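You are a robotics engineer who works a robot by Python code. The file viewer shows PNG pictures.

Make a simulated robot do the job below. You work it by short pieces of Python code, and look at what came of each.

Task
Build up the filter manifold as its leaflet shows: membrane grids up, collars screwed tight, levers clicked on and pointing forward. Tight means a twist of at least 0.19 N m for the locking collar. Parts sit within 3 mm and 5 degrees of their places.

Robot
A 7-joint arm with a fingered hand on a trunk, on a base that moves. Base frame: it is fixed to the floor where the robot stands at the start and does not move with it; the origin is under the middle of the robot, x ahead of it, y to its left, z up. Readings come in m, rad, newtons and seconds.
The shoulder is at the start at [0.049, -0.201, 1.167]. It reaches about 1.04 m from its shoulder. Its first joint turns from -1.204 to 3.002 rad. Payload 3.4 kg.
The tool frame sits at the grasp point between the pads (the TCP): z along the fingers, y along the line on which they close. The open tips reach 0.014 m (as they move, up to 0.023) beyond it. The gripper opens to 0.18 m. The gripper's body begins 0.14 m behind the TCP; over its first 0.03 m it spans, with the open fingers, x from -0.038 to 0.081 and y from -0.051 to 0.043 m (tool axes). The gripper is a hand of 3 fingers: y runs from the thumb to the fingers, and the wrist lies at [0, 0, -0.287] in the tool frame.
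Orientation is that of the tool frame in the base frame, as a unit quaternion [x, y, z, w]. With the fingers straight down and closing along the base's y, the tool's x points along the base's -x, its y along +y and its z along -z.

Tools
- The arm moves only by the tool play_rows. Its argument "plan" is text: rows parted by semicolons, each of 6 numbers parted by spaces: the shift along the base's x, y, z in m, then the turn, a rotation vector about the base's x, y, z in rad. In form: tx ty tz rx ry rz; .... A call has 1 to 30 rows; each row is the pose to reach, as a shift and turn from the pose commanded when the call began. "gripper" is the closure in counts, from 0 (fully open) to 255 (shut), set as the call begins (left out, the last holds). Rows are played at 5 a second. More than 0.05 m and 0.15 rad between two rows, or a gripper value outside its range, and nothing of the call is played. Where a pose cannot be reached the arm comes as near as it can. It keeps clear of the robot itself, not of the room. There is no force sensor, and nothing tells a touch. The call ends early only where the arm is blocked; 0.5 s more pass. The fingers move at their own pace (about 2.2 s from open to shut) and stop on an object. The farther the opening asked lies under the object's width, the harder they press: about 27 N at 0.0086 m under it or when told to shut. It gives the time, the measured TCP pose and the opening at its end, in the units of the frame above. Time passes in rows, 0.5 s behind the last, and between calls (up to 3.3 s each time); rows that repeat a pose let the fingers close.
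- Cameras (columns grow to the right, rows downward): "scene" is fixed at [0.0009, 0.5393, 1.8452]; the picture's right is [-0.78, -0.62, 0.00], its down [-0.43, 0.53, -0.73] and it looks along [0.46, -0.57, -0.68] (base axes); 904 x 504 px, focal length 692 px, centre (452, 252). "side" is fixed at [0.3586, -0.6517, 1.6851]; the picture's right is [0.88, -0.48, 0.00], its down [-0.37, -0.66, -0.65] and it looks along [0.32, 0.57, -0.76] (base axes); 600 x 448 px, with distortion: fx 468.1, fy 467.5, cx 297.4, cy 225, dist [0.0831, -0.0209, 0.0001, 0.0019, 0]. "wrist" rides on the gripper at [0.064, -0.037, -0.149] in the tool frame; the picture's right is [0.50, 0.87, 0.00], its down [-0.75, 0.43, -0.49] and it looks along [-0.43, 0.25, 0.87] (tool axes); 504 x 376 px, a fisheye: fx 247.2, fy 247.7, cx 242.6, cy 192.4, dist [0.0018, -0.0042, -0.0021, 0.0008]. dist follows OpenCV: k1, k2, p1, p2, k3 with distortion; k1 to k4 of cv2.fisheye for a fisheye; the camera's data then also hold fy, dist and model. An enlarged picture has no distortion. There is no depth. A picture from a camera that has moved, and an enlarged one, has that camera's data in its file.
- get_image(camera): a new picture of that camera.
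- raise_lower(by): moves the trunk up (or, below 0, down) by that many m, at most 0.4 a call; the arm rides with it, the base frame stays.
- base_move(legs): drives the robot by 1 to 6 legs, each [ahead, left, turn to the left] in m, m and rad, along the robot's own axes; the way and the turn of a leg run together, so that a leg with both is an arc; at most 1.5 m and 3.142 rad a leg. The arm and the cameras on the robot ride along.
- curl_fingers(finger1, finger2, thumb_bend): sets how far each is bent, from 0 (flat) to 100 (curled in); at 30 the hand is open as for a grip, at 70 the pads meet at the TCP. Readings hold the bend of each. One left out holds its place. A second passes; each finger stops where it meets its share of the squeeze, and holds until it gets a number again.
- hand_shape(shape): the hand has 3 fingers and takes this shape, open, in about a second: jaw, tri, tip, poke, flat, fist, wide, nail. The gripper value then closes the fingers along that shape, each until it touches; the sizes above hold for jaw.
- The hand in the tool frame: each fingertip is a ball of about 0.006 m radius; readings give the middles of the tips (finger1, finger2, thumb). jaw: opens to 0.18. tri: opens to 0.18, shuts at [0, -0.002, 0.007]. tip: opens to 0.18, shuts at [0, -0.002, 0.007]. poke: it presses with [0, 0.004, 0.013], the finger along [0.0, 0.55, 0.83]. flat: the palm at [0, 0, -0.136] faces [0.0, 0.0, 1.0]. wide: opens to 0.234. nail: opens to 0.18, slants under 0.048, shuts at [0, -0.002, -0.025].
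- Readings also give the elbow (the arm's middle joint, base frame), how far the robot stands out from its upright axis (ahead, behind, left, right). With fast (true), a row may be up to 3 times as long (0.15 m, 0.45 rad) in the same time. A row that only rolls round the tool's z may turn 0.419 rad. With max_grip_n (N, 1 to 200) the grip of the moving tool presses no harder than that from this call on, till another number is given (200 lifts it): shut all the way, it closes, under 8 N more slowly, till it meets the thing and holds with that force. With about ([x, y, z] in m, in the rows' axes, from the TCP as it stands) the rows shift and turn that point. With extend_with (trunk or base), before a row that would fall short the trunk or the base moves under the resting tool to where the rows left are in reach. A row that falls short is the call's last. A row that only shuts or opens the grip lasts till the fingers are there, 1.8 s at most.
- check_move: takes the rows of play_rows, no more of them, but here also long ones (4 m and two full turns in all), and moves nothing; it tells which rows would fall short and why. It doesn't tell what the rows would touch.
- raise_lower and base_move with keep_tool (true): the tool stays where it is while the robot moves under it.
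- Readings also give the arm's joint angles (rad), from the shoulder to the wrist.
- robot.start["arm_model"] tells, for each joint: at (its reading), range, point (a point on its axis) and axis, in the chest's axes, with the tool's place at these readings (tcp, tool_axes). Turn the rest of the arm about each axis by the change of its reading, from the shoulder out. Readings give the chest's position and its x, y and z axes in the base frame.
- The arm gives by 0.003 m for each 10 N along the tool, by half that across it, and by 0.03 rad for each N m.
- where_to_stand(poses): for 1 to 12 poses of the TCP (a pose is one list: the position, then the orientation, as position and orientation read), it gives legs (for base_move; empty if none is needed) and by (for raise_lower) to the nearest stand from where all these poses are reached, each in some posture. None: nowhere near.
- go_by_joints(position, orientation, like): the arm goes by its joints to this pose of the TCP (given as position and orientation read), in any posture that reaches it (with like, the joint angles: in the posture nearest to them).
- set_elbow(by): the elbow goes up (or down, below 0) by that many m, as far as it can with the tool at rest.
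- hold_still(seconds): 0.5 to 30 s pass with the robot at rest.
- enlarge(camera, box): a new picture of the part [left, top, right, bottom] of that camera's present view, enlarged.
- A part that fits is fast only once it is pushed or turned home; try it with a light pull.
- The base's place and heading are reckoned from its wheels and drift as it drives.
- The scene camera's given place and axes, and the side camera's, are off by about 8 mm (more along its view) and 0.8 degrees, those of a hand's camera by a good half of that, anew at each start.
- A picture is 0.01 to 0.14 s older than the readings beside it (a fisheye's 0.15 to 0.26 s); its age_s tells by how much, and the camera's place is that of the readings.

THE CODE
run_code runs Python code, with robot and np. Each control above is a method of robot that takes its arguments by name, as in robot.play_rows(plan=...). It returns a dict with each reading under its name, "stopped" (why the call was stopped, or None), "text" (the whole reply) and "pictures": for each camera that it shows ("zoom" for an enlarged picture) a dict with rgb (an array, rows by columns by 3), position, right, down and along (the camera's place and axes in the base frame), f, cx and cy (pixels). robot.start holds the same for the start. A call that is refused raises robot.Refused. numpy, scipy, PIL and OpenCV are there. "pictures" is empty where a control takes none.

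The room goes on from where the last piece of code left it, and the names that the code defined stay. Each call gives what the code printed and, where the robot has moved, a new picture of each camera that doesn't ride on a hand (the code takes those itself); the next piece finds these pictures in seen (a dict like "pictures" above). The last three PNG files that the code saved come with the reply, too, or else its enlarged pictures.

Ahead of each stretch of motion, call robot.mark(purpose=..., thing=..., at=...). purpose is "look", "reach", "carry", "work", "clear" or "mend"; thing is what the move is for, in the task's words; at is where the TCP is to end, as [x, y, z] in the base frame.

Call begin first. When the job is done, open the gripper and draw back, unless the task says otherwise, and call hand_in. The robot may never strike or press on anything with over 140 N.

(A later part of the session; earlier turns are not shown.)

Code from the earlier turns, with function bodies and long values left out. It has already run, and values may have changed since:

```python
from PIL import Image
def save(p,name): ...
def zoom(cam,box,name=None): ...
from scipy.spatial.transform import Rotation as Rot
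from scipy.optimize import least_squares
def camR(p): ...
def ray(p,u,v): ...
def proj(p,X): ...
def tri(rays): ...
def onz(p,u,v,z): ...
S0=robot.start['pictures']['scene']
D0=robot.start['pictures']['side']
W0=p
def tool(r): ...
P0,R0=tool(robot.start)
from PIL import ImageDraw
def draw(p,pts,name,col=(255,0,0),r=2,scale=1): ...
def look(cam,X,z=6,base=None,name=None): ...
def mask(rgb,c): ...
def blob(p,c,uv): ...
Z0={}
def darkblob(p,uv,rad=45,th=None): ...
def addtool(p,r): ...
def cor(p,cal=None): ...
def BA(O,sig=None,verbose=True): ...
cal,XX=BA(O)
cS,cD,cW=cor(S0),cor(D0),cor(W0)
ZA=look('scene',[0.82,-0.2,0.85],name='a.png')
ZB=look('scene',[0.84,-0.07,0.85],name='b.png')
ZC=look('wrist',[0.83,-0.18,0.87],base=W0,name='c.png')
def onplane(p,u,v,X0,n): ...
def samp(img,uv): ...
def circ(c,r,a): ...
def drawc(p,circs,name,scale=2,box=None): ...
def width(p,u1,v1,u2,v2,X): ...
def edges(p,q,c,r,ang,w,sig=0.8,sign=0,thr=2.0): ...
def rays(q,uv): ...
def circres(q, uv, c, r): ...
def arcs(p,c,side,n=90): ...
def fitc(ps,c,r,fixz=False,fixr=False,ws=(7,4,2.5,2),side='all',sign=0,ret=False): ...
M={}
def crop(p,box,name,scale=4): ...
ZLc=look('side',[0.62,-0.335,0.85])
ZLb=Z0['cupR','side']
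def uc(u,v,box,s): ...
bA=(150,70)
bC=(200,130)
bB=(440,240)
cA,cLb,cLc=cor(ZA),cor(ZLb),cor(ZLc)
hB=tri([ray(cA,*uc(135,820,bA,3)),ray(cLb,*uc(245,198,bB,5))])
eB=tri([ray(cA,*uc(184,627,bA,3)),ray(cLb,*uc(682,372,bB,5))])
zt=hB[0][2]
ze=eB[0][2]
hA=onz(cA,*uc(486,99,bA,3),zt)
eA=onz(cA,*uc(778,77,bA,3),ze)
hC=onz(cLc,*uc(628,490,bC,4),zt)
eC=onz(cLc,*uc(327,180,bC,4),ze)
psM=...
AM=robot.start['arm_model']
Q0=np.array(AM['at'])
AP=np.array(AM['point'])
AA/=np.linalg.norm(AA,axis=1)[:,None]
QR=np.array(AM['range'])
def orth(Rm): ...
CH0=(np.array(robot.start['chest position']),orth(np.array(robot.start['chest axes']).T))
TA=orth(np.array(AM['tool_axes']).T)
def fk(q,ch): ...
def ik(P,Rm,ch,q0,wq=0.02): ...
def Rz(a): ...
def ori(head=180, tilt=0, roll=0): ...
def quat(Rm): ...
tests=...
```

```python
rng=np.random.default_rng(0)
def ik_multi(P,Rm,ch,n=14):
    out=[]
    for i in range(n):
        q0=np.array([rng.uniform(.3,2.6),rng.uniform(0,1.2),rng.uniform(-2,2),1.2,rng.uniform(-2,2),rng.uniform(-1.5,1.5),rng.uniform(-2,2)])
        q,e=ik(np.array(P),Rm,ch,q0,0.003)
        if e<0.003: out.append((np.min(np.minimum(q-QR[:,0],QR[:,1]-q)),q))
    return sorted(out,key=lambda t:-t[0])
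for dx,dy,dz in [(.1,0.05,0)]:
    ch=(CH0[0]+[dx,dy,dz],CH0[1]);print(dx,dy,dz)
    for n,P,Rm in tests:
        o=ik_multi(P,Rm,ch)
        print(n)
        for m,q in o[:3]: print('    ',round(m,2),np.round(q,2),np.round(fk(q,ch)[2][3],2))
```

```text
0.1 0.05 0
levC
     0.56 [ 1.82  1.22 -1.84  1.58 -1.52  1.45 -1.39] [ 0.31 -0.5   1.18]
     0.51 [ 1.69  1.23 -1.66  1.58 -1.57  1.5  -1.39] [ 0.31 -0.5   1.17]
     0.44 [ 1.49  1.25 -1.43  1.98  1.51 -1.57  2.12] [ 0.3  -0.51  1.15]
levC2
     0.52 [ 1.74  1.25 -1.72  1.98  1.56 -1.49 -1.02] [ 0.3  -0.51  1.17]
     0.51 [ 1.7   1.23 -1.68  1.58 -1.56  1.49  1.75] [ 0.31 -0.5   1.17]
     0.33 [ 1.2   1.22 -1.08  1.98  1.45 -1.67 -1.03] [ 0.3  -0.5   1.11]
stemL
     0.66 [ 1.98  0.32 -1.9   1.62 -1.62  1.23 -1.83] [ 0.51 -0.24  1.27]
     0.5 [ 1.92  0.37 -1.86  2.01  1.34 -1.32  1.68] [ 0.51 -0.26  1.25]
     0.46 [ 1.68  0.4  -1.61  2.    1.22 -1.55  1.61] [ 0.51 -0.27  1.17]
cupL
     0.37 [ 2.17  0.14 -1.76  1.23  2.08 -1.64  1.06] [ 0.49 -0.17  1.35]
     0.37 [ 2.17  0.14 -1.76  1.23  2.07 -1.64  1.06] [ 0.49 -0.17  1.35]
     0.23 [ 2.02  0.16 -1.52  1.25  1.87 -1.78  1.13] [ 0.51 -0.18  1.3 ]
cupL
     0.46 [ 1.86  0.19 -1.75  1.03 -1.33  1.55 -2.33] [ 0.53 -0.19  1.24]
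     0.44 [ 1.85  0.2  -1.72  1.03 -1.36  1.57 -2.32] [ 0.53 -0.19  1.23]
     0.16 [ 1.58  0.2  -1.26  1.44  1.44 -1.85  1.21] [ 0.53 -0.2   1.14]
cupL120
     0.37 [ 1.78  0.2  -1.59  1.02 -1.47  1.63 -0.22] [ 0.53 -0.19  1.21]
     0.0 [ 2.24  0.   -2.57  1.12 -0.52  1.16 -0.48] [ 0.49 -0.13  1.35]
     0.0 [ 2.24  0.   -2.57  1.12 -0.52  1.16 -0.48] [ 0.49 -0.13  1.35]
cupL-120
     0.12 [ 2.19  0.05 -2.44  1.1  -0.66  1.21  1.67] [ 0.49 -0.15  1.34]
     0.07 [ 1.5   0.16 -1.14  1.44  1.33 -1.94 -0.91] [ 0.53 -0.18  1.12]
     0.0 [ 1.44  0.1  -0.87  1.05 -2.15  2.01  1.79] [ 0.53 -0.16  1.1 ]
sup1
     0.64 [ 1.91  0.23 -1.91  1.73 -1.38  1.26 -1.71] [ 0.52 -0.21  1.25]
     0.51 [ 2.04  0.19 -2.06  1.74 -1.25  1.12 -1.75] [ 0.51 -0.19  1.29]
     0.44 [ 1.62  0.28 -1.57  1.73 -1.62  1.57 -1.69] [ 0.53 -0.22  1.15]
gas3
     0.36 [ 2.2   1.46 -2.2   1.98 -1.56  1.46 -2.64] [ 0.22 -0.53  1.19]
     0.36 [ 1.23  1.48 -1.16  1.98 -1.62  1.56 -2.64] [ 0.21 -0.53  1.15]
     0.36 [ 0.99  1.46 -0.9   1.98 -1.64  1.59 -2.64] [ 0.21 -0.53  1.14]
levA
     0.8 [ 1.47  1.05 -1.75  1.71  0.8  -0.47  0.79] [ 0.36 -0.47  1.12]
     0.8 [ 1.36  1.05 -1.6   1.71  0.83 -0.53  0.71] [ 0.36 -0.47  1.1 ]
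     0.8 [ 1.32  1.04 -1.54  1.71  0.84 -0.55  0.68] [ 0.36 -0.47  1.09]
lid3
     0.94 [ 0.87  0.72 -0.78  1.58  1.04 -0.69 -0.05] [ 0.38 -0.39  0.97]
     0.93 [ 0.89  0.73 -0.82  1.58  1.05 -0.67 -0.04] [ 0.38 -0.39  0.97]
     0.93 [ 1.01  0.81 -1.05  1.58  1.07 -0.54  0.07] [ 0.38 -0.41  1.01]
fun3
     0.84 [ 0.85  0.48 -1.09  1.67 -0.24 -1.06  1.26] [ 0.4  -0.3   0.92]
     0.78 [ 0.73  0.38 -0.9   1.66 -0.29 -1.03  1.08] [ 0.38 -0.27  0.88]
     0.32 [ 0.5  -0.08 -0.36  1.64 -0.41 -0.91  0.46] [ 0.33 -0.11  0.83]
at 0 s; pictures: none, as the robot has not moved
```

```python
s1=look('scene',[.79,-.327,1.0]);s2=look('side',[.79,-.327,1.0]);s3=look('wrist',[.79,-.327,1.0],base=W0);addtool(s3,robot.start)
s4=look('scene',[.80,.115,1.0]);s5=look('side',[.80,.115,1.0])
def sheet(items,name,size=300,scale=3,gamma=0.7):
    ims=[];bs=[]
    for p,X in items:
        u,v=proj(cor(p),X)[0];h=size//scale//2;b=(int(u)-h,int(v)-h,int(u)+h,int(v)+h);bs.append(b[:2])
        im=Image.fromarray(p['rgb']).crop(b).resize((2*h*scale,2*h*scale),Image.BICUBIC);ims.append((255*(np.array(im)/255)**gamma).astype(np.uint8))
    Image.fromarray(np.concatenate(ims,1)).save(name);return bs
b1=sheet([(s1,[.79,-.327,1.0]),(s2,[.79,-.327,1.0]),(s3,[.79,-.327,1.0])],'a.png',400,4)
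b2=sheet([(s4,[.80,.115,1.0]),(s5,[.80,.115,1.0])],'b.png',400,4)
ps=[ZB,ZC];M['lid3']=fitc([ZB],onz(cor(ZB),334,52,.852),.0215,fixz=True,fixr=True,ws=(10,6,3,2));print(M['lid3'])
M['fun2']=fitc([Z0['fun2','scene'],Z0['fun2','side']],tri([ray(cS,392,196),ray(cD,416,280)])[0],.019,ws=(8,4,2.5,2));print(M['fun2'])
M['fun3']=fitc([ZB],onz(cor(ZB),176,212,.8415),.0213,fixz=True,fixr=True,ws=(10,6,3,2),side='near');print(M['fun3'])
M['black']=fitc([Z0['black','scene'],Z0['black','side']],[.5291,-.0945,.8583],.0213,fixr=True,ws=(2,2));print(M['black'])
drawc(ZB,[(M['fun3'][0],.0213),(M['fun3'][0]+[0,0,.005],.0213),(M['lid3'][0],.0215)],'c.png',2,(50,0,500,300))
```

```text
(array([ 0.9255, -0.1261,  0.852 ]), 0.0215, 0.14, 0.95)
(array([ 0.81  , -0.3021,  0.9247]), np.float64(0.01801721562834582), 0.5, 0.72)
(array([ 0.9198, -0.0458,  0.8415]), 0.0213, 0.11, 0.93)
(array([ 0.5289, -0.0946,  0.8583]), 0.0213, 1.13, 0.47)
at 0 s; pictures: a.png, b.png, c.png
```

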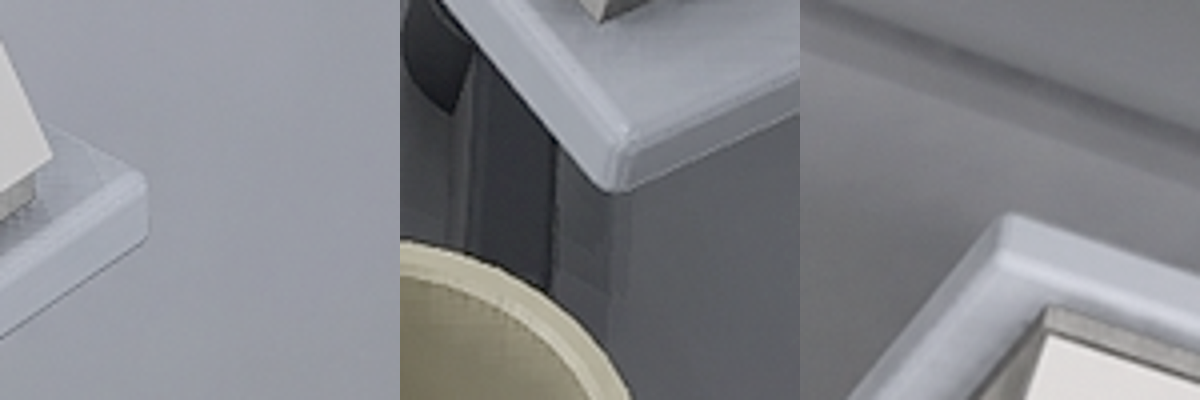

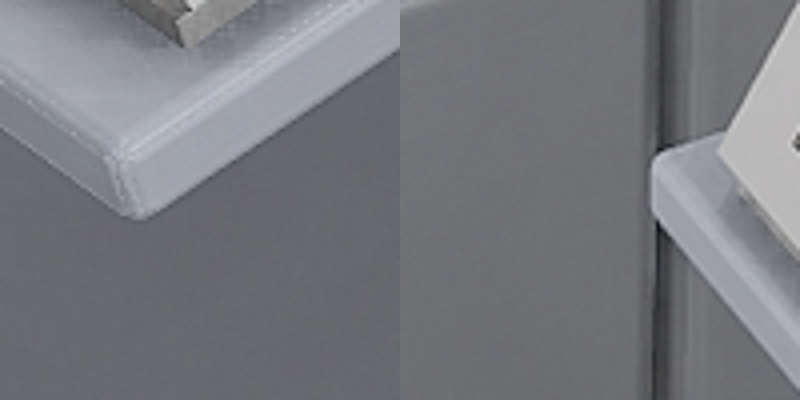

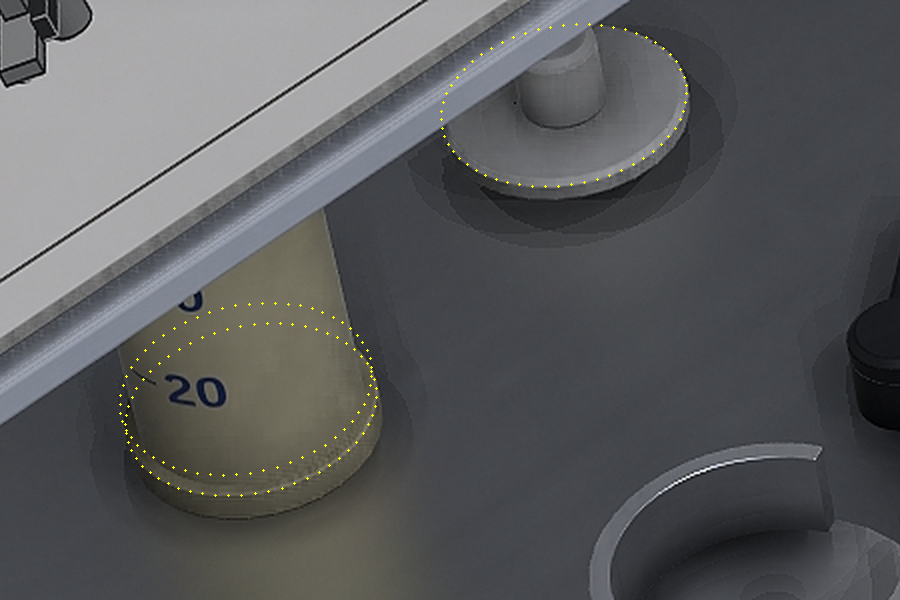

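```python
print('R bot',tri([ray(cor(s1),*uc(148,238,b1[0],4)),ray(cor(s2),*uc(615-400,192,b1[1],4)),ray(cor(s3),*uc(1005-800,213,b1[2],4))]))
print('R top',tri([ray(cor(s1),*uc(143,176,b1[0],4)),ray(cor(s2),*uc(624-400,135,b1[1],4)),ray(cor(s3),*uc(1003-800,256,b1[2],4))]))
print('L bot',tri([ray(cor(s4),*uc(135,220,b2[0],4)),ray(cor(s5),*uc(652-400,212,b2[1],4))]))
print('L top',tri([ray(cor(s4),*uc(120,155,b2[0],4)),ray(cor(s5),*uc(654-400,158,b2[1],4))]))
M['fun3']=fitc([ZB],onz(cor(ZB),178,219,.8415),.0213,fixz=True,fixr=True,ws=(4,3,2),side='near');print(M['fun3'])
M['fun2']=fitc([Z0['fun2','scene'],Z0['fun2','side']],M['fun2'][0],.0191,fixr=True,ws=(3,2.5,2));print(M['fun2'])
drawc(ZB,[(M['fun3'][0],.0213),(M['fun3'][0]+[0,0,.006],.0213)],'c.png',2,(50,0,500,300))
sm=Z0['cupR','side']
print('tube end',tri([ray(cor(sm),337,418),ray(cor(ZA),495,335)]))
for uv in [(79,131),(102,164),(316,74),(290,39)]: print('foot',onz(cor(Z0['fun1','side']),*uv,.852))
print(onz(cor(Z0['fun1','side']),219,77,.875))
```

```text
R bot (array([ 0.7943, -0.3247,  0.9967]), [np.float64(0.0009131301725081195), np.float64(0.0006503582509462274), np.float64(0.0013981223093676404)])
R top (array([ 0.7939, -0.324 ,  1.0032]), [np.float64(0.0004531235613258331), np.float64(0.00045836013389979793), np.float64(0.0007803649191293192)])
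L bot (array([0.8067, 0.1169, 0.9954]), [np.float64(0.00014643139481147654), np.float64(0.00014643139481167755)])
L top (array([0.8066, 0.1167, 1.002 ]), [np.float64(1.9514450517937724e-05), np.float64(1.9514450518253288e-05)])
(array([ 0.9152, -0.0428,  0.8415]), 0.0213, 0.18, 0.9)
(array([ 0.809 , -0.3023,  0.9244]), 0.0191, 0.13, 0.98)
tube end (array([ 0.7328, -0.1642,  0.8863]), [np.float64(0.0003431553637077023), np.float64(0.0003431553637078464)])
foot [ 0.6926 -0.1385  0.852 ]
foot [ 0.6925 -0.1551  0.852 ]
foot [ 0.7824 -0.1579  0.852 ]
foot [ 0.7829 -0.1397  0.852 ]
[ 0.7395 -0.1559  0.875 ]
at 0 s; pictures: c.png
```

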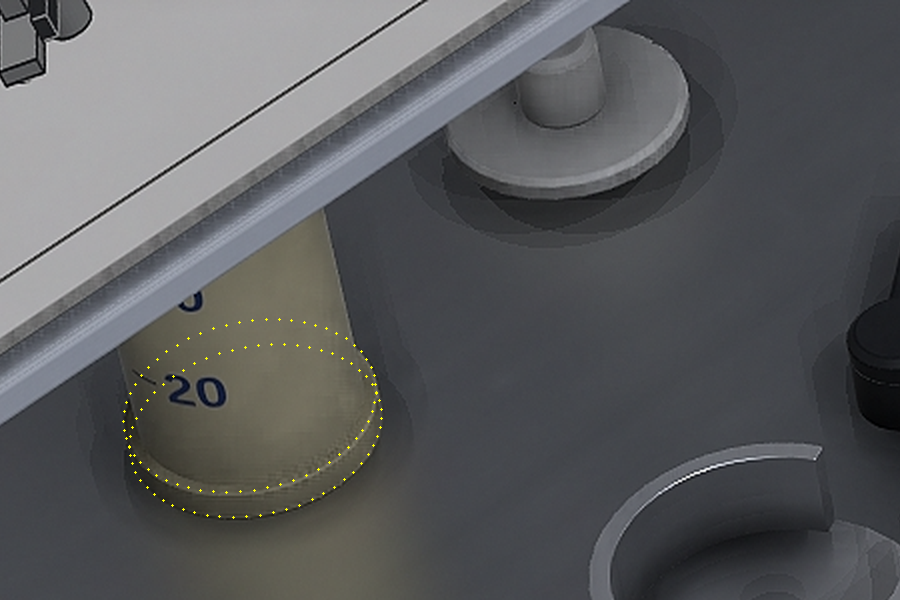

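```python
ZT=0.8415
YAW=np.degrees(np.arctan2(*(M['cupL'][0]-M['cupR'][0])[1::-1]))-90;print(YAW)
RM=Rz(YAW);CM=np.array([*M['cupM'][0][:2],0])
def sd_box(X,c,h,Rm=np.eye(3)):
    q=np.abs((X-c)@Rm)-h;return np.linalg.norm(np.maximum(q,0),axis=-1)+np.minimum(q.max(-1),0)
def sd_cyl(X,c,r,z0,z1):
    a=np.hypot(X[...,0]-c[0],X[...,1]-c[1])-r;b=np.abs(X[...,2]-(z0+z1)/2)-(z1-z0)/2
    return np.hypot(np.maximum(a,0),np.maximum(b,0))+np.minimum(np.maximum(a,b),0)
def sd_cap(X,a,b,r):
    a=np.array(a);b=np.array(b);t=np.clip((X-a)@(b-a)/((b-a)@(b-a)),0,1);return np.linalg.norm(X-a-t[...,None]*(b-a),axis=-1)-r
def mf(x,y,z): return CM+RM@np.array([x,y,z])
ENV={}
ENV['table']=lambda X:sd_box(X,mf(0,-.07,ZT-.3),np.array([.29,.32,.3]),RM)
ENV['shelf']=lambda X:sd_box(X,mf(.0615+.1,-.091,.999),np.array([.1,.222,.0045]),RM)
RL=RM@Rot.from_rotvec([0,np.radians(30),0]).as_matrix()
ENV['leaflet']=lambda X:sd_box(X,mf(.066+.075+.02*.866,-.091,1.009+.13-.01),np.array([.02,.213,.152]),RL)
ENV['wall']=lambda X:.25-((X-CM)@RM)[...,0]
ENV['tube']=lambda X:sd_cap(X,mf(0,-.135,.88),mf(0,.15,.88),.017)
for s in (-1,1): ENV['foot%d'%s]=lambda X,s=s:sd_box(X,mf(0,s*.136,.847),np.array([.046,.01,.006]),RM)
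CUP={k:mf(0,y,0) for k,y in zip('LMR',(.1006,0,-.1006))};STEM={k:mf(-.0475,y,0) for k,y in zip('LMR',(.1006,0,-.1006))}
for k in 'LMR':
    ENV['cup'+k]=lambda X,k=k:np.minimum(sd_cyl(X,CUP[k],.0256,.919,.9433),sd_cyl(X,CUP[k],.01,.88,.92))
    ENV['valve'+k]=lambda X,k=k:sd_cyl(X,STEM[k],.0105,.868,.8935)
def addcyl(n,c,r,z0,z1): ENV[n]=lambda X,c=np.array(c):sd_cyl(X,c,r,z0,z1)
for k in ('fun1','fun2','fun3'): addcyl(k,M[k][0],.020,ZT,.9245)
for k in ('col1','col2','col3'): addcyl(k,M[k][0],.03,ZT,.86)
def addlid(n,c,z=ZT): ENV[n]=lambda X,c=np.array(c):np.minimum(sd_cyl(X,c,.0215,z,z+.0115),sd_cyl(X,c,.0075,z,z+.026))
for k in ('lid1','lid2','lid3'): addlid(k,M[k][0])
for k in ('gas1','gas2','gas3','sup1','sup2','white','black','green','sup3'): addcyl(k,M[k][0],.0213,M[k][0][2]-.004,M[k][0][2])
LEV={'A':(hA,-129.6),'B':(hB[0],-53.3),'C':(hC,99.9)}
def addlev(n,c,a,z=ZT):
    c=np.array([c[0],c[1],z]);ENV[n]=lambda X:np.minimum(sd_cyl(X,c,.0088,z,z+.0165),sd_box(X,c+Rz(a)@[.02,0,.007],np.array([.0155,.0037,.007]),Rz(a)))
for k,(c,a) in LEV.items(): addlev('lev'+k,c,a)
FD=np.array([[np.cos(a),np.sin(a),0] for a in np.radians([30,150,270])]);EZ=np.array([0,0,1.])
def tipz(r): return 0.007+0.009*max(0,1-((r-.0515)/.0445)**2)
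def finger(r,z=None):
    z=tipz(r) if z is None else z
    b=np.array([.036,-.137]);d=np.array([r,z-.033]);L=np.linalg.norm(d-b);l1,l2=.0755,.052
    L=min(L,l1+l2-1e-4);a=(l1*l1-l2*l2+L*L)/(2*L);h=np.sqrt(l1*l1-a*a);e=(d-b)/np.linalg.norm(d-b)
    return b,b+a*e+h*np.array([e[1],-e[0]]),d,np.array([r,z])
def handpts(rs,cap=True):
    P=[];R=[];N=[]
    for i,r in enumerate(rs):
        b,k,d,t=finger(r)
        for A,B,n,rad in ((b,k,8,.009),(k,d,6,.008),(d,t,4,.0065)):
            for s in np.linspace(0,1,n): v=A+(B-A)*s;P.append(FD[i]*v[0]+EZ*v[1]);R.append(rad);N.append('f%d'%i)
        if cap:
            for dz in (-.012,-.004): P.append(FD[i]*(t[0]+.006)+EZ*(t[1]+dz));R.append(.012);N.append('cap%d'%i)
    for z,rc,rf in ((-.146,.040,.030),(-.16,.038,.030),(-.175,.032,.028),(-.19,.026,.026)):
        for i in range(3):
            for a,rr in ((0,rc),(25,(rc+rf)/2),(-25,(rc+rf)/2),(60,rf)): P.append(Rz(a)@FD[i]*rr+EZ*z);R.append(.011);N.append('palm')
    P.append(EZ*-.156);R.append(.02);N.append('palm')
    for z,r in ((-.2,.036),(-.22,.036),(-.25,.045),(-.287,.055)): P.append(EZ*z);R.append(r);N.append('wrist')
    for r,z,rad in ((.05,-.163,.008),(.062,-.163,.008),(.076,-.156,.014),(.081,-.168,.014),(.06,-.183,.005)): P.append(-FD[1]*r+EZ*z);R.append(rad);N.append('cam')
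    return np.array(P),np.array(R),N
def clear(P,Rm,rs,skip=(),cap=True,top=1,H=None):
    p,r,N=H or handpts(rs,cap);X=p@Rm.T+P;out=[]
    for k,f in ENV.items():
        if k in skip: continue
        d=f(X)-r
        if k=='table': d=d+np.array([.02 if (n.startswith('cap') or (n[0]=='f' and pp[2]>-.01)) else 0 for n,pp in zip(N,p)])
        i=np.argmin(d);out.append((round(float(d[i]),4),k,N[i]))
    return sorted(out)[:top]
def pinchpose(X,head,tilt,top,rp,lean=0):
    # finger 'top' is on the upper side and idle; the other two pinch at X
    roll={2:180,0:60,1:-60}[top];Rm=ori(head,tilt,roll)
    loc=-FD[top]*rp/2+EZ*tipz(rp);return np.array(X)-Rm@loc,Rm
print([np.round(pinchpose([0,0,0],180,40,t,.017)[1]@FD[t],2) for t in range(3)])
for k in 'AB':
    X=np.array([*LEV[k][0][:2],ZT+.011]);res=[]
    for top in range(3):
        for rt in (.03,.05,.09):
            rs=[.024]*3;rs[top]=rt;H=handpts(rs)
            best=[]
            for head in range(140,275,5):
                for tilt in range(25,76,3):
                    P,Rm=pinchpose(X,head,tilt,top,.0171);best.append((clear(P,Rm,rs,skip=('lev'+k,),H=H)[0],head,tilt))
            best.sort(reverse=True);print(k,top,rt,best[:3])
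```

```text
-1.6655862767447616
[array([0.77, 0.  , 0.64]), array([ 0.77, -0.  ,  0.64]), array([0.77, 0.  , 0.64])]
A 0 0.03 [((0.0126, 'tube', 'palm'), 165, 64), ((0.0082, 'shelf', 'cam'), 165, 61), ((0.0082, 'fun2', 'palm'), 220, 70)]
A 0 0.05 [((0.0126, 'tube', 'palm'), 165, 64), ((0.0082, 'shelf', 'cam'), 165, 61), ((0.0082, 'fun2', 'palm'), 220, 70)]
A 0 0.09 [((0.0126, 'tube', 'palm'), 165, 64), ((0.0082, 'shelf', 'cam'), 165, 61), ((0.0082, 'fun2', 'palm'), 220, 70)]
A 1 0.03 [((0.013, 'fun2', 'f2'), 165, 61), ((0.0094, 'table', 'cam'), 165, 64), ((0.0094, 'shelf', 'palm'), 165, 58)]
A 1 0.05 [((0.013, 'fun2', 'f2'), 165, 61), ((0.0094, 'table', 'cam'), 165, 64), ((0.0094, 'shelf', 'palm'), 165, 58)]
A 1 0.09 [((0.011, 'leaflet', 'f1'), 165, 61), ((0.0094, 'table', 'cam'), 165, 64), ((0.0084, 'leaflet', 'f1'), 165, 58)]
A 2 0.03 [((0.013, 'fun2', 'f0'), 165, 61), ((0.0126, 'tube', 'palm'), 165, 64), ((0.0094, 'shelf', 'palm'), 165, 58)]
A 2 0.05 [((0.013, 'fun2', 'f0'), 165, 61), ((0.0126, 'tube', 'palm'), 165, 64), ((0.0094, 'shelf', 'palm'), 165, 58)]
A 2 0.09 [((0.0126, 'tube', 'palm'), 165, 64), ((0.011, 'leaflet', 'f2'), 165, 61), ((0.0084, 'leaflet', 'f2'), 165, 58)]
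B 0 0.03 [((0.004, 'tube', 'f2'), 245, 58), ((0.0014, 'fun2', 'palm'), 245, 61), ((0.0006, 'cupR', 'f1'), 175, 37)]
B 0 0.05 [((0.004, 'tube', 'f2'), 245, 58), ((0.0014, 'fun2', 'palm'), 245, 61), ((-0.0006, 'shelf', 'f0'), 175, 37)]
B 0 0.09 [((0.004, 'tube', 'f2'), 245, 58), ((0.0014, 'fun2', 'palm'), 245, 61), ((-0.0009, 'tube', 'f1'), 175, 49)]
B 1 0.03 [((0.004, 'tube', 'f0'), 245, 58), ((0.0014, 'fun2', 'palm'), 245, 61), ((0.0006, 'cupR', 'f2'), 175, 37)]
B 1 0.05 [((0.004, 'tube', 'f0'), 245, 58), ((0.0014, 'fun2', 'palm'), 245, 61), ((-0.0006, 'shelf', 'f1'), 175, 37)]
B 1 0.09 [((0.004, 'tube', 'f0'), 245, 58), ((0.0014, 'fun2', 'palm'), 245, 61), ((-0.0009, 'tube', 'f2'), 175, 49)]
B 2 0.03 [((0.0006, 'cupR', 'f0'), 175, 37), ((-0.0009, 'tube', 'f0'), 175, 49), ((-0.0009, 'cupR', 'f0'), 175, 40)]
B 2 0.05 [((-0.0006, 'shelf', 'f2'), 175, 37), ((-0.0009, 'tube', 'f0'), 175, 49), ((-0.0009, 'cupR', 'f0'), 175, 40)]
B 2 0.09 [((-0.0009, 'tube', 'f0'), 175, 49), ((-0.0009, 'cupR', 'f0'), 175, 40), ((-0.0014, 'fun2', 'palm'), 245, 64)]
at 0 s; pictures: none, as the robot has not moved
```

```python
def pinchpose2(X,head,tilt,low,rp):
    roll={2:0,0:-120,1:120}[low];Rm=ori(head,tilt,roll)
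    loc=-FD[low]*rp/2+EZ*tipz(rp);return np.array(X)-Rm@loc,Rm
for k,mode in (('A','hub'),('A','len'),('B','hub'),('B','len')):
    c,a=LEV[k];X=np.array([*c[:2],ZT+.011]);rp=.0171;heads=range(140,275,5)
    if mode=='len': X=X+Rz(a)@[.0133,0,0];rp=.0325;heads=[(a-90)%360-10,(a-90)%360,(a-90)%360+10]
    for low in range(3):
        rs=[rp+.005]*3;rs[low]=0.0;H=handpts(rs);best=[]
        for head in heads:
            for tilt in range(24,70,2):
                P,Rm=pinchpose2(X,head,tilt,low,rp);best.append((clear(P,Rm,rs,skip=('lev'+k,'table'),H=H)[0],round(head),tilt))
        best.sort(reverse=True);print(k,mode,low,best[:3])
def slerp(Ra,Rb,s): return Rot.from_rotvec(Rot.from_matrix(Rb@Ra.T).as_rotvec()*s).as_matrix()@Ra
def simpath(q,ch,poses,n=12):
    Pa,Ra,_=fk(q,ch)
    for nm,P,Rm in poses:
        em=0
        for s in np.linspace(0,1,n+1)[1:]:
            q,e=ik(Pa+(np.array(P)-Pa)*s,slerp(Ra,Rm,s),ch,q,0.03);em=max(em,e)
        print('  ',nm,np.round(q,2),round(em,3),np.round(fk(q,ch)[2][3],2));Pa,Ra=np.array(P),Rm
    return q
ch=(CH0[0]+[.10,.04,0],CH0[1])
seq=[('levC',[.628,-.346,.86],ori(100,0,0)),('stemL',[.696,.088,.91],ori(178,0,0)),('B',[.83,-.135,.85],ori(217,34,0)),('up',[.7,-.2,.9],ori(178,0,0)),('A',[.89,-.235,.85],ori(165,52,0)),('stem',[.69,-.11,.9],ori(178,52,0)),('gas3',[.508,-.33,.86],ori(178,0,0)),('cupL',[.7435,.089,1.08],ori(178,0,0)),('fun3',[.915,-.04,.89],ori(180,65,0)),('cupL',[.7435,.089,1.0],ori(178,0,0)),('lid3',[.925,-.126,.86],ori(215,60,0))]
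for q in ([1.8,1.22,-1.8,1.58,-1.52,1.45,-1.39],[1.8,1.25,-1.8,1.98,1.51,-1.5,2.12]):
    q,e=ik(np.array(seq[0][1]),seq[0][2],ch,np.array(q));print(q,e);simpath(q,ch,seq)
```

```text
A hub 0 [((0.0076, 'fun2', 'f1'), 265, 48), ((0.0073, 'fun2', 'f2'), 175, 48), ((0.0065, 'fun2', 'f1'), 265, 50)]
A hub 1 [((0.0078, 'fun2', 'f2'), 270, 64), ((0.0077, 'shelf', 'cam'), 270, 62), ((0.0075, 'fun2', 'f2'), 270, 66)]
A hub 2 [((0.0111, 'fun2', 'f0'), 270, 50), ((0.0108, 'shelf', 'palm'), 270, 48), ((0.0104, 'fun2', 'f0'), 270, 52)]
A len 0 [((0.003, 'fun1', 'cam'), 150, 46), ((0.0019, 'fun1', 'cam'), 150, 48), ((-0.0001, 'cupR', 'palm'), 150, 50)]
A len 1 [((-0.0094, 'shelf', 'cam'), 150, 54), ((-0.0118, 'cupR', 'palm'), 150, 56), ((-0.013, 'shelf', 'cam'), 150, 52)]
A len 2 [((-0.0045, 'cupR', 'palm'), 140, 46), ((-0.005, 'cupR', 'cam'), 150, 44), ((-0.0063, 'shelf', 'palm'), 150, 42)]
B hub 0 [((0.0024, 'tube', 'f0'), 150, 32), ((0.0021, 'cupR', 'f2'), 145, 34), ((0.0017, 'tube', 'f0'), 205, 32)]
B hub 1 [((0.0022, 'shelf', 'cam'), 235, 52), ((0.0013, 'fun1', 'palm'), 240, 58), ((0.0007, 'shelf', 'cam'), 235, 50)]
B hub 2 [((0.0039, 'cupR', 'f0'), 235, 52), ((0.0032, 'cupR', 'f0'), 235, 50), ((0.0029, 'cupR', 'f0'), 235, 48)]
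B len 0 [((0.0032, 'shelf', 'palm'), 227, 42), ((0.003, 'cupR', 'f1'), 227, 44), ((0.0029, 'shelf', 'palm'), 207, 32)]
B len 1 [((0.0017, 'shelf', 'cam'), 227, 46), ((0.0006, 'leaflet', 'cam'), 227, 44), ((0.0002, 'fun1', 'palm'), 227, 48)]
B len 2 [((0.0032, 'shelf', 'palm'), 227, 42), ((0.003, 'cupR', 'f0'), 227, 44), ((0.0029, 'shelf', 'palm'), 207, 32)]
[ 1.8035  1.2086 -1.8029  1.5978 -1.5251  1.4654 -1.3641] 8.669734207078333e-06
   levC [ 1.8   1.21 -1.8   1.6  -1.53  1.47 -1.36] 0.0 [ 0.31 -0.51  1.18]
   stemL [ 1.79  0.25 -1.69  1.24 -1.43  1.52 -2.13] 0.0 [ 0.53 -0.23  1.21]
   B [ 1.85  0.84 -2.04  1.53 -1.57  0.64 -3.  ] 0.33 [ 0.42 -0.43  1.2 ]
   up [ 1.86  0.84 -1.82  1.45 -1.43  1.48 -2.52] 0.238 [ 0.42 -0.43  1.21]
   A [ 1.7   0.79 -1.85  1.57 -2.49  0.99 -1.69] 0.0 [ 0.44 -0.41  1.17]
   stem [ 1.79  0.89 -1.83  2.29 -2.55  1.36 -1.51] 0.0 [ 0.41 -0.44  1.19]
   gas3 [ 1.92  1.46 -1.9   2.   -1.58  1.49 -2.57] 0.0 [ 0.22 -0.54  1.18]
   cupL [ 2.03  0.11 -1.73  0.86 -1.22  1.72 -2.37] 0.0 [ 0.51 -0.17  1.3 ]
   fun3 [ 1.77  0.48 -1.98  1.61 -2.75  1.01 -1.4 ] 0.0 [ 0.5  -0.31  1.19]
   cupL [ 1.91  0.16 -1.69  0.97 -1.33  1.64 -2.3 ] 0.0 [ 0.52 -0.19  1.26]
   lid3 [ 1.75  0.79 -2.16  1.35 -1.57  0.01 -3.  ] 0.331 [ 0.44 -0.41  1.18]
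[ 1.7984  1.24   -1.7821  1.9924  1.5742 -1.4745  2.1441] 8.13175053888555e-06
   levC [ 1.8   1.24 -1.78  1.99  1.57 -1.47  2.14] 0.0 [ 0.3  -0.51  1.18]
   stemL [ 1.79  0.28 -1.65  1.64  1.69 -1.52  1.39] 0.0 [ 0.52 -0.24  1.21]
   B [ 1.6   0.91 -1.73  1.8   1.29 -0.81  0.35] 0.0 [ 0.41 -0.45  1.15]
   up [ 1.83  0.87 -1.74  1.85  1.66 -1.51  1.  ] 0.0 [ 0.42 -0.43  1.21]
   A [ 1.5   0.84 -1.87  1.77  0.37 -1.08  1.69] 0.0 [ 0.42 -0.43  1.11]
   stem [ 1.51  0.95 -1.92  2.45  0.22 -1.45  1.76] 0.0 [ 0.39 -0.46  1.12]
   gas3 [ 0.31  1.1  -0.07  2.38  1.35 -2.01  0.86] 0.043 [ 0.22 -0.5   1.  ]
   cupL [ 1.77  0.11 -1.16  1.28  1.55 -2.    1.22] 0.0 [ 0.53 -0.17  1.22]
   fun3 [ 1.24  0.58 -1.57  1.69  0.01 -1.11  1.56] 0.0 [ 0.46 -0.34  1.03]
   cupL [ 1.64  0.15 -1.2   1.38  1.47 -1.92  1.24] 0.0 [ 0.53 -0.19  1.17]
   lid3 [ 1.12  0.84 -1.24  1.6   1.01 -0.45  0.23] 0.0 [ 0.39 -0.43  1.03]
at 0 s; pictures: none, as the robot has not moved
```

```python
def ikbest(P,Rm,ch,br):
    best=None
    for q1,q3 in ((1.8,-1.8),(1.2,-1.3),(2.2,-2.1)):
        for q7 in (-2,0,2):
            q0=np.array([q1,.7,q3,1.6,-1.5*br,1.2*br,q7])
            def f(q):
                p,r,_=fk(q,ch);m=(q-QR.mean(1))/(QR[:,1]-QR[:,0])*2
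                return np.r_[(p-P)*100,Rot.from_matrix(r@Rm.T).as_rotvec()*30,.3*m**4]
            lo=QR[:,0].copy();hi=QR[:,1].copy();hi[1]=1.56
            if br>0: lo[5]=0
            else: hi[5]=0
            s=least_squares(f,q0,bounds=(lo,hi),max_nfev=60)
            if best is None or s.cost<best[0]: best=(s.cost,s.x,np.linalg.norm(f(s.x)[:6])/100)
    return best[1],best[2]
hard=[('A',[.89,-.24,.85],ori(265,49,0)),('B',[.83,-.135,.85],ori(217,36,0)),('gas3',[.508,-.33,.86],ori(178,0,0)),('sup1',[.534,.132,.86],ori(178,0,0)),('cupLhi',[.7435,.089,1.06],ori(178,0,0)),('lid3',[.925,-.126,.86],ori(215,60,0))]
for d in ([.13,-.03,0],[.15,-.06,0]):
    ch=(CH0[0]+d,CH0[1]);print(d)
    for n,P,Rm in hard:
        for br in (1,-1):
            q,e=ikbest(np.array(P),Rm,ch,br);print('  ',n,br,np.round(q,2),round(e,4),np.round(fk(q,ch)[2][3],2))
print(robot.where_to_stand(poses=[list(P)+quat(Rm) for n,P,Rm in hard])['text'])
zd=zoom('scene',[340,380,560,504],'a.png');zd2=zoom('wrist',[230,20,430,270],'b.png');zd2['cam']='wrist';zd['cam']='scene'
```

```text
[0.13, -0.03, 0]
   A 1 [ 1.46  0.51 -1.88  0.31 -0.38  1.47  1.26] 0.0002 [ 0.52 -0.39  1.08]
   A -1 [ 1.35  0.55 -0.97  0.72  1.92 -1.5  -1.41] 0.0 [ 0.51 -0.41  1.08]
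   B 1 [ 0.72  0.36 -0.2   1.63 -2.42  1.58  2.82] 0.0001 [ 0.42 -0.36  0.89]
   B -1 [ 1.21  0.83 -1.27  1.93  1.01 -1.06  0.46] 0.0 [ 0.43 -0.49  1.05]
   gas3 1 [ 1.63  1.39 -1.59  2.16 -1.61  1.53 -2.33] 0.0 [ 0.28 -0.6   1.16]
   gas3 -1 [ 1.33  1.4  -1.29  2.51  1.51 -1.59  1.14] 0.0076 [ 0.27 -0.6   1.15]
   sup1 1 [ 1.8   0.05 -1.76  1.62 -1.45  1.38 -1.56] 0.0 [ 0.56 -0.22  1.21]
   sup1 -1 [ 1.82  0.08 -1.75  2.02  1.64 -1.36  1.95] 0.0 [ 0.56 -0.23  1.22]
   cupLhi 1 [ 2.06  0.   -1.83  0.88 -1.1   1.64 -2.27] 0.0 [ 0.54 -0.2   1.31]
   cupLhi -1 [ 2.1   0.03 -1.7   1.26  2.01 -1.6   1.25] 0.0 [ 0.53 -0.21  1.32]
   lid3 1 [ 0.65  0.33 -0.17  1.43 -2.23  1.01  2.59] 0.0001 [ 0.4  -0.35  0.87]
   lid3 -1 [ 0.85  0.67 -0.89  1.72  0.75 -0.7   0.26] 0.0 [ 0.41 -0.45  0.95]
[0.15, -0.06, 0]
   A 1 [ 1.38  0.63 -1.5   0.62 -0.75  1.36  1.43] 0.0 [ 0.51 -0.46  1.08]
   A -1 [ 1.26  0.64 -0.95  1.01  1.91 -1.41 -1.26] 0.0 [ 0.5  -0.47  1.06]
   B 1 [ 1.7   0.8  -1.81  1.64 -1.73  0.74 -2.86] 0.0001 [ 0.49 -0.51  1.17]
   B -1 [ 1.21  0.81 -1.3   1.99  0.94 -1.09  0.56] 0.0 [ 0.46 -0.52  1.05]
   gas3 1 [ 1.66  1.35 -1.63  2.25 -1.61  1.52 -2.21] 0.0 [ 0.31 -0.63  1.17]
   gas3 -1 [ 0.58  1.07 -0.41  2.51  1.46 -2.01  1.19] 0.0269 [ 0.31 -0.59  1.01]
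   sup1 1 [ 1.79 -0.03 -1.75  1.59 -1.45  1.39 -1.5 ] 0.0 [ 0.58 -0.22  1.21]
   sup1 -1 [ 1.81 -0.01 -1.73  1.98  1.64 -1.37  2.01] 0.0 [ 0.58 -0.23  1.22]
   cupLhi 1 [ 2.07 -0.05 -1.82  0.89 -1.09  1.63 -2.21] 0.0 [ 0.55 -0.21  1.31]
   cupLhi -1 [ 2.1  -0.02 -1.68  1.27  2.01 -1.59  1.31] 0.0 [ 0.55 -0.22  1.33]
   lid3 1 [ 1.73  0.73 -2.01  1.51 -2.19  0.18 -2.38] 0.0 [ 0.5  -0.5   1.17]
   lid3 -1 [ 0.83  0.66 -0.92  1.79  0.63 -0.73  0.37] 0.0 [ 0.43 -0.48  0.94]
legs: [[0.15, 0.075, 0.0]]
by: -0.2
at 0 s; pictures: scene, side, a.png, b.png
```

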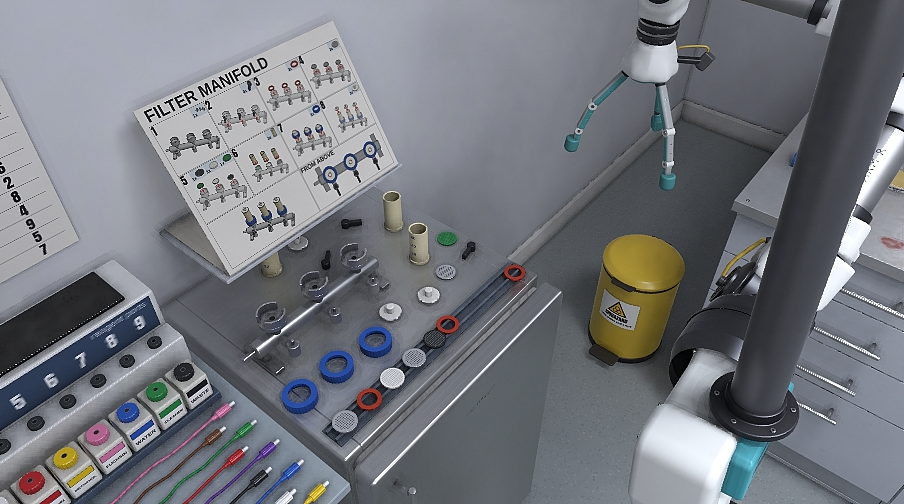

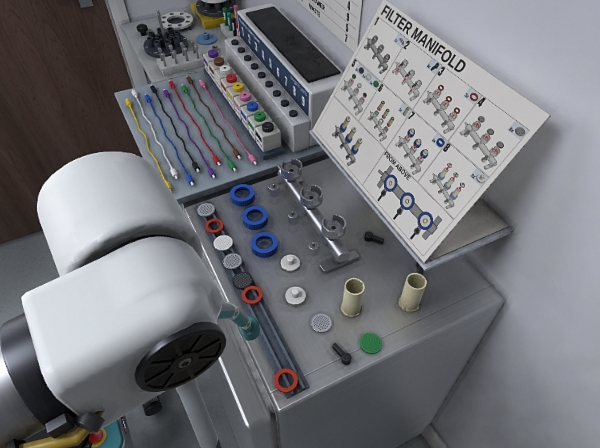

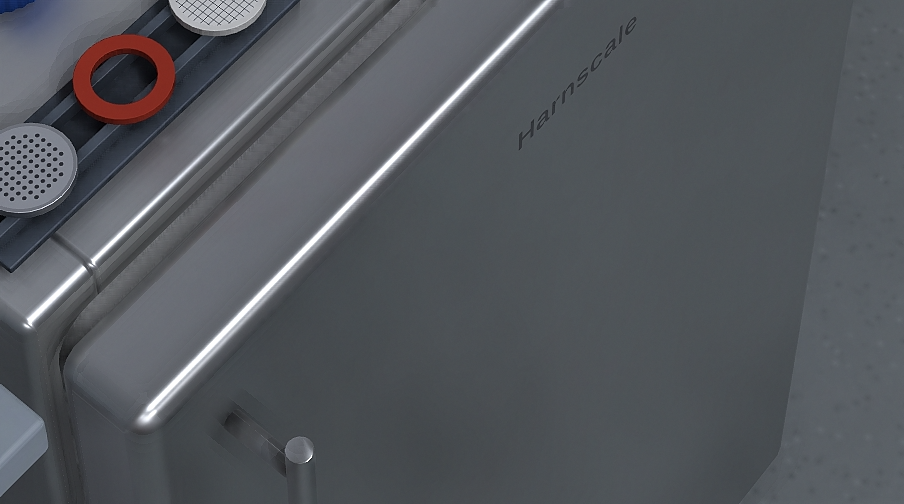

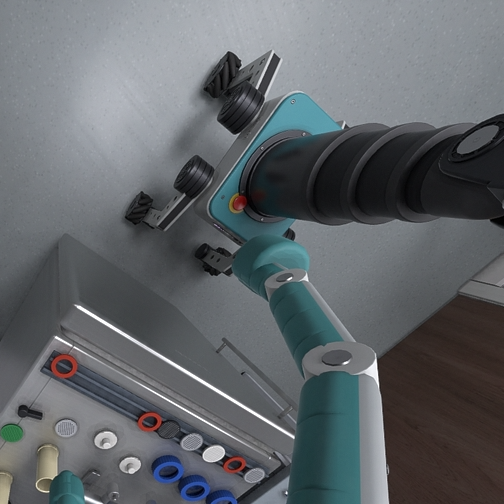

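```python
print(tri([ray(cS,559,291),ray(cor(zd2),77,307)]))
print(tri([ray(cor(zd),780,452),ray(cor(zd2),65,234)]))
print('handle',tri([ray(cor(zd),299,450),ray(cor(zd2),283,415)]))
print('door TL',tri([ray(cor(zd),148,420),ray(cor(zd2),293,447)]))
print(onz(cor(zd2),65,234,0.05),onz(cor(zd),780,452,.05),onz(cor(zd2),126,212,0.05),onz(cor(zd2),195,255,0.05))
for x in (.39,.40): print(onplane(cor(zd2),219,349,np.array([x,0,0]),np.array([1.,0,0])))
```

```text
(array([ 0.4172, -0.3606,  0.8372]), [np.float64(0.0007623199200246308), np.float64(0.0007623199200246468)])
(array([ 0.4121, -0.3691,  0.0207]), [np.float64(0.002000780880349691), np.float64(0.002000780880349445)])
handle (array([0.4019, 0.1322, 0.7904]), [np.float64(0.011010517964119918), np.float64(0.011010517964119934)])
door TL (array([0.4412, 0.1728, 0.8274]), [np.float64(0.009333838088448298), np.float64(0.009333838088448473)])
[ 0.4112 -0.3708  0.05  ] [ 0.4035 -0.3548  0.05  ] [ 0.241  -0.2209  0.05  ] [0.2299 0.0891 0.05  ]
[0.39   0.0278 0.6339]
[0.4    0.076  0.5665]
at 0 s; pictures: none, as the robot has not moved
```

```python
ST={'r':robot.start}
def upd(r,show=True):
    ST['r']=r;ST['P'],ST['R']=tool(r)
    if show:
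        s='t %.1f stop %s P %s open %s bend %s q %s'%(r['t'],r['stopped'],np.array(r['position']),r['opening'],r.get('bend'),np.round(r['joint angles'],2).tolist())
        if 'cP' in ST: s+=' | err mm %s deg %s'%(np.round((ST['P']-ST['cP'])*1000,1),np.round(np.degrees(Rot.from_matrix(ST['R']@ST['cR'].T).as_rotvec()),2))
        print(s)
    return r
def chest(): r=ST['r'];return np.array(r['chest position']),orth(np.array(r['chest axes']).T)
robot.mark(purpose='reach',thing='lever',at=[.628,-.346,.86])
r=upd(robot.base_move(legs=[[0.125,-0.055,0]]));print(r['text'])
Rc=ori(99.9,0,0);Pc=np.array([.628,-.346,1.0])
q,e=ik(Pc,Rc,chest(),np.array([1.75,1.15,-1.75,1.75,-1.52,1.5,-1.2]));print(q,e)
```

```text
t 1.9 stop None P [ 0.476  -0.4807  1.1764] open 0.1797 bend [30.0, 30.0, 30.0] q [0.4, 2.33, -0.15, 1.79, -0.82, 1.62, 1.63]
t: 1.9
position: [0.476, -0.4807, 1.1764]
orientation: [0.0, 1.0, 0.0, -0.001]
opening: 0.1797
shape: jaw
bend: [30.0, 30.0, 30.0]
fingertips: [[0.0833, 0.0481, 0.0074], [-0.083, 0.0477, 0.0067], [-0.0006, -0.0966, 0.0077]]
joint angles: [0.405, 2.33, -0.147, 1.787, -0.82, 1.625, 1.627]
elbow: [0.1276, -0.5377, 1.4237]
trunk travel left (down, up): [-0.275, 0.267]
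robot x, y, heading: [0.1246, -0.0563, 0.003]
stands out: [0.444, 0.287, 0.265, 0.574]
chest position: [0.1543, -0.0609, 1.1689]
chest axes: [[0.9952, 0.0016, -0.0973], [-0.0011, 1.0, 0.0056], [0.0974, -0.0054, 0.9952]]
[ 1.9622  1.0973 -1.6475  1.73   -1.4076  1.7331 -1.1015] 5.137179631077762e-05
at 2 s; pictures: scene, side
```

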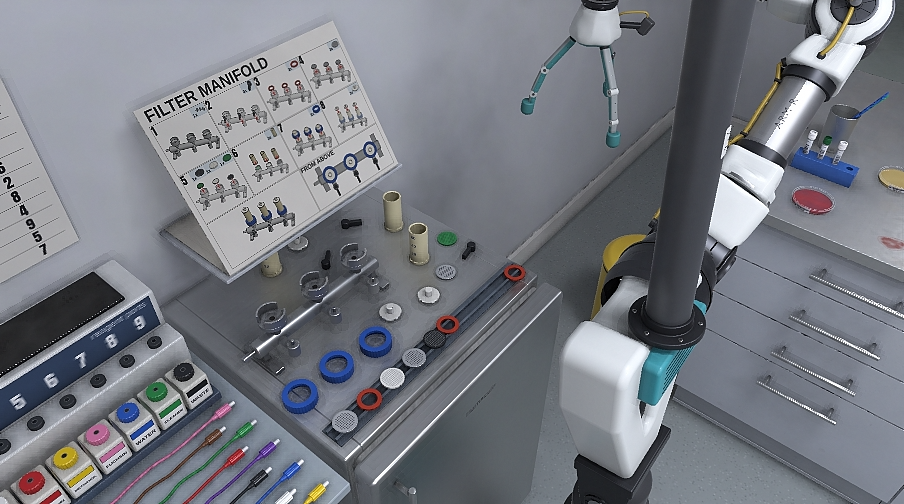

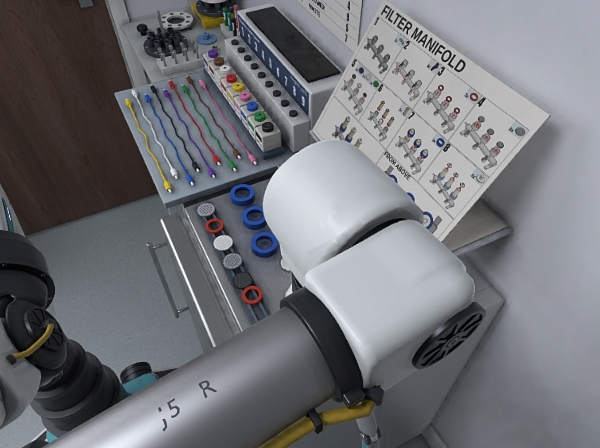

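```python
def wbase():
    p=robot.get_image(camera='wrist')['pictures']['wrist'];p['cam']='wrist';addtool(p,ST['r']);return p
def wlook(X,base=None,z=6,name=None):
    base=base or wbase();p=look('wrist',X,z=z,base=cor(base),name=name);addtool(p,ST['r']);return p
def flook(cam,X,z=6,name=None): return look(cam,X,z=z,base=cor(S0 if cam=='scene' else D0),name=name)
WS=[]
def wsnap(keys,z=6):
    b=wbase();d={'base':b}
    for k in keys:
        X=M[k][0];u,v=proj(cor(b),X)[0]
        if 20<u<484 and 15<v<361 and (X-b['position'])@b['along']>0.5*np.linalg.norm(X-b['position']): d[k]=wlook(X,b,z)
    WS.append(d);return d
KEYS=['gas1','gas2','gas3','green','white','cupL','cupM','cupR','fun1','fun2','lid1','lid2']
d=wsnap(KEYS);print(d.keys());save(d['base'],'a.png')
r=robot.go_by_joints(position=Pc.tolist(),orientation=quat(Rc),like=q.tolist());ST['cP'],ST['cR']=Pc,Rc;upd(r);print(r['text'])
d=wsnap(KEYS,4);print(d.keys());save(d['base'],'b.png')
```

```text
dict_keys(['base', 'gas1', 'gas2', 'gas3', 'green', 'white', 'cupL', 'cupM', 'cupR', 'fun1', 'fun2', 'lid1', 'lid2'])
t 6.7 stop None P [ 0.6277 -0.346   1.0007] open 0.1797 bend [30.0, 30.0, 30.0] q [1.92, 1.09, -1.58, 1.74, -1.42, 1.76, -1.08] | err mm [-0.3  0.   0.7] deg [-0.02  0.23 -0.14]
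t: 6.7
position: [0.6277, -0.346, 1.0007]
orientation: [0.996, 0.085, -0.002, 0.0]
opening: 0.1797
shape: jaw
bend: [30.0, 30.0, 30.0]
fingertips: [[0.0833, 0.0481, 0.0074], [-0.083, 0.0477, 0.0067], [-0.0006, -0.0966, 0.0077]]
joint angles: [1.918, 1.089, -1.583, 1.74, -1.422, 1.763, -1.079]
elbow: [0.3707, -0.5787, 1.2189]
trunk travel left (down, up): [-0.275, 0.267]
robot x, y, heading: [0.1246, -0.0561, 0.003]
stands out: [0.603, 0.286, 0.265, 0.605]
chest position: [0.1553, -0.0601, 1.1702]
chest axes: [[0.9952, 0.0016, -0.0976], [-0.0011, 1.0, 0.0051], [0.0976, -0.005, 0.9952]]
dict_keys(['base', 'gas2', 'gas3', 'green', 'fun1', 'lid2'])
at 7 s; pictures: scene, side, a.png, b.png
```

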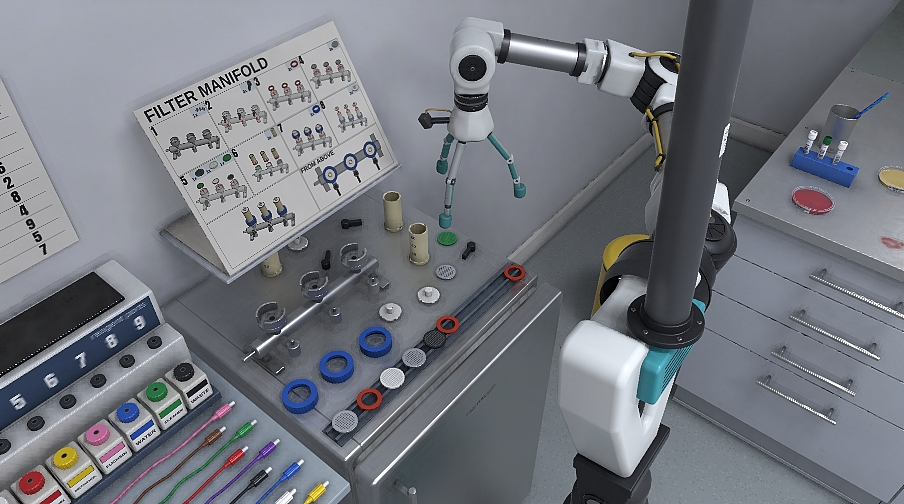

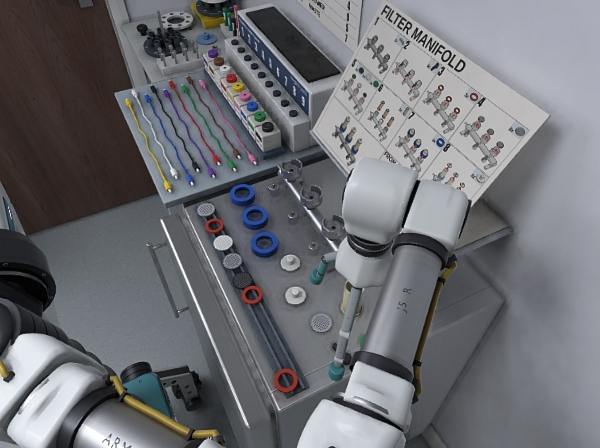

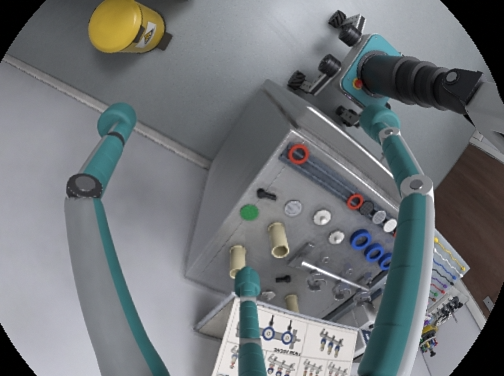

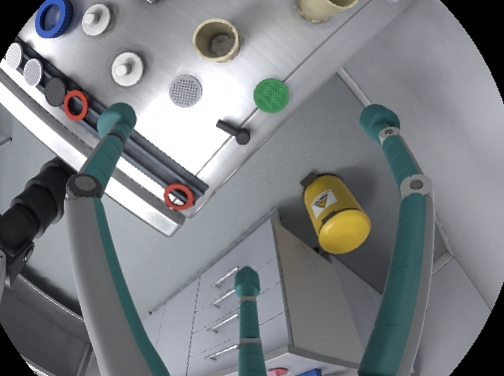

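```python
RAD={'gas':.02127,'gre':.0213,'whi':.0213,'cup':.02561,'fun':.0191,'lid':.0215}
EO=[]  # (key, picture, edge points, pose id)
for k in KEYS:
    ps=[Z0[k,'scene'],Z0[k,'side']]
    c,r_,E=fitc(ps,M[k][0],M[k][1],ws=(2,2),ret=True)
    for p,e in E: EO.append((k,p,e,None))
def addwrist(i,ws=(14,9,5,3,2),minfrac=.55):
    d=WS[i]
    for k,p in d.items():
        if k=='base': continue
        c,r_,E=fitc([p],M[k][0],M[k][1],fixz=True,fixr=True,ws=ws,ret=True)
        c2,r2,E=fitc([p],c,M[k][1],fixr=True,ws=(3,2),ret=True)
        n=len(E[0][1]) if E else 0
        print(i,k,np.round((c-M[k][0])*1000,1),np.round((c2-M[k][0])*1000,1),n)
        if n>=90*minfrac: EO.append((k,p,E[0][1],i))
addwrist(0);addwrist(1)
```

```text
0 gas1 [-6.5 -6.6  0. ] [ -38.  -143.8  112.1] 17
0 gas2 [-3.1 -1.3  0. ] [-3.1 -1.2 -0.1] 90
0 gas3 [-3.8 -1.4  0. ] [-4.1 -2.1  1.7] 81
0 green [-2.7 -2.   0. ] [-5.  -3.6  4. ] 77
0 white [-2.4 -1.1  0. ] [-2.6 -1.7  0.5] 84
0 cupL [-2.4 -2.4  0. ] [-0.7  1.1 -2.2] 51
0 cupM [-4.6  0.7  0. ] [ 18.1  33.  -26.1] 55
0 cupR [-4.5  0.9  0. ] [ 16.6  24.3 -24.3] 57
0 fun1 [-2.3 -1.4  0. ] [-3.5 -2.4  1.6] 87
0 fun2 [-0.9  0.1  0. ] [-3.1 -1.1  2.3] 30
0 lid1 [-2.5 -1.5  0. ] [-2.7 -1.9  0.4] 84
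0 lid2 [-3.  -1.5  0. ] [-2.9 -1.4 -0.1] 90
1 gas2 [-12.8  -1.9   0. ] [-8.9 -6.1  7.4] 88
1 gas3 [-4.9 -2.7  0. ] [-10.7  -3.5  -8. ] 33
1 green [-1.9 -0.9  0. ] [-1.9 -0.8  0.2] 20
1 fun1 [-0.8 -2.   0. ] [-0.7 -1.5  1.2] 9
1 lid2 [-11.8  -3.6   0. ] [-9.4 -6.7  7. ] 84
at 7 s; pictures: none, as the robot has not moved
```

```python
def overlay(p,circs):
    im=Image.fromarray(p['rgb']).copy();d=ImageDraw.Draw(im);q=cor(p)
    for c,r in circs:
        for u,v in proj(q,circ(c,r,np.linspace(0,2*np.pi,40))): d.ellipse([u-1,v-1,u+1,v+1],fill=(255,255,0))
    return np.array(im)
def hcat(ims,name):
    h=max(i.shape[0] for i in ims);Image.fromarray(np.concatenate([np.pad(i,((0,h-i.shape[0]),(0,0),(0,0))) for i in ims],1)).save(name)
hcat([overlay(WS[1][k],[M[k][:2]]) for k in ['gas2','gas3','green']],'a.png')
hcat([overlay(WS[1][k],[M[k][:2]]) for k in ['fun1','lid2']]+[overlay(WS[0]['cupM'],[M['cupM'][:2],M['cupR'][:2]])],'b.png')
for k,p in WS[1].items(): print(k,p['f'],p['cx'],p['cy'],p['position'],p['along'],p['rgb'].shape)
```

```text
base 247.2 242.6 192.4 [ 0.6851 -0.2986  1.1479] [-0.3812 -0.3151 -0.8691] (376, 504, 3)
gas2 251.4 539.0 539.0 [ 0.6851 -0.2986  1.1479] [-0.3812 -0.3151 -0.8691] (504, 504, 3)
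gas3 874.9 506.1 270.2 [ 0.6851 -0.2986  1.1479] [-0.3812 -0.3151 -0.8691] (504, 504, 3)
green 726.4 138.6 635.9 [ 0.6851 -0.2986  1.1479] [-0.3812 -0.3151 -0.8691] (504, 504, 3)
fun1 651.4 349.9 683.5 [ 0.6851 -0.2986  1.1479] [-0.3812 -0.3151 -0.8691] (504, 504, 3)
lid2 486.0 597.6 639.2 [ 0.6851 -0.2986  1.1479] [-0.3812 -0.3151 -0.8691] (504, 504, 3)
at 7 s; pictures: a.png, b.png
```

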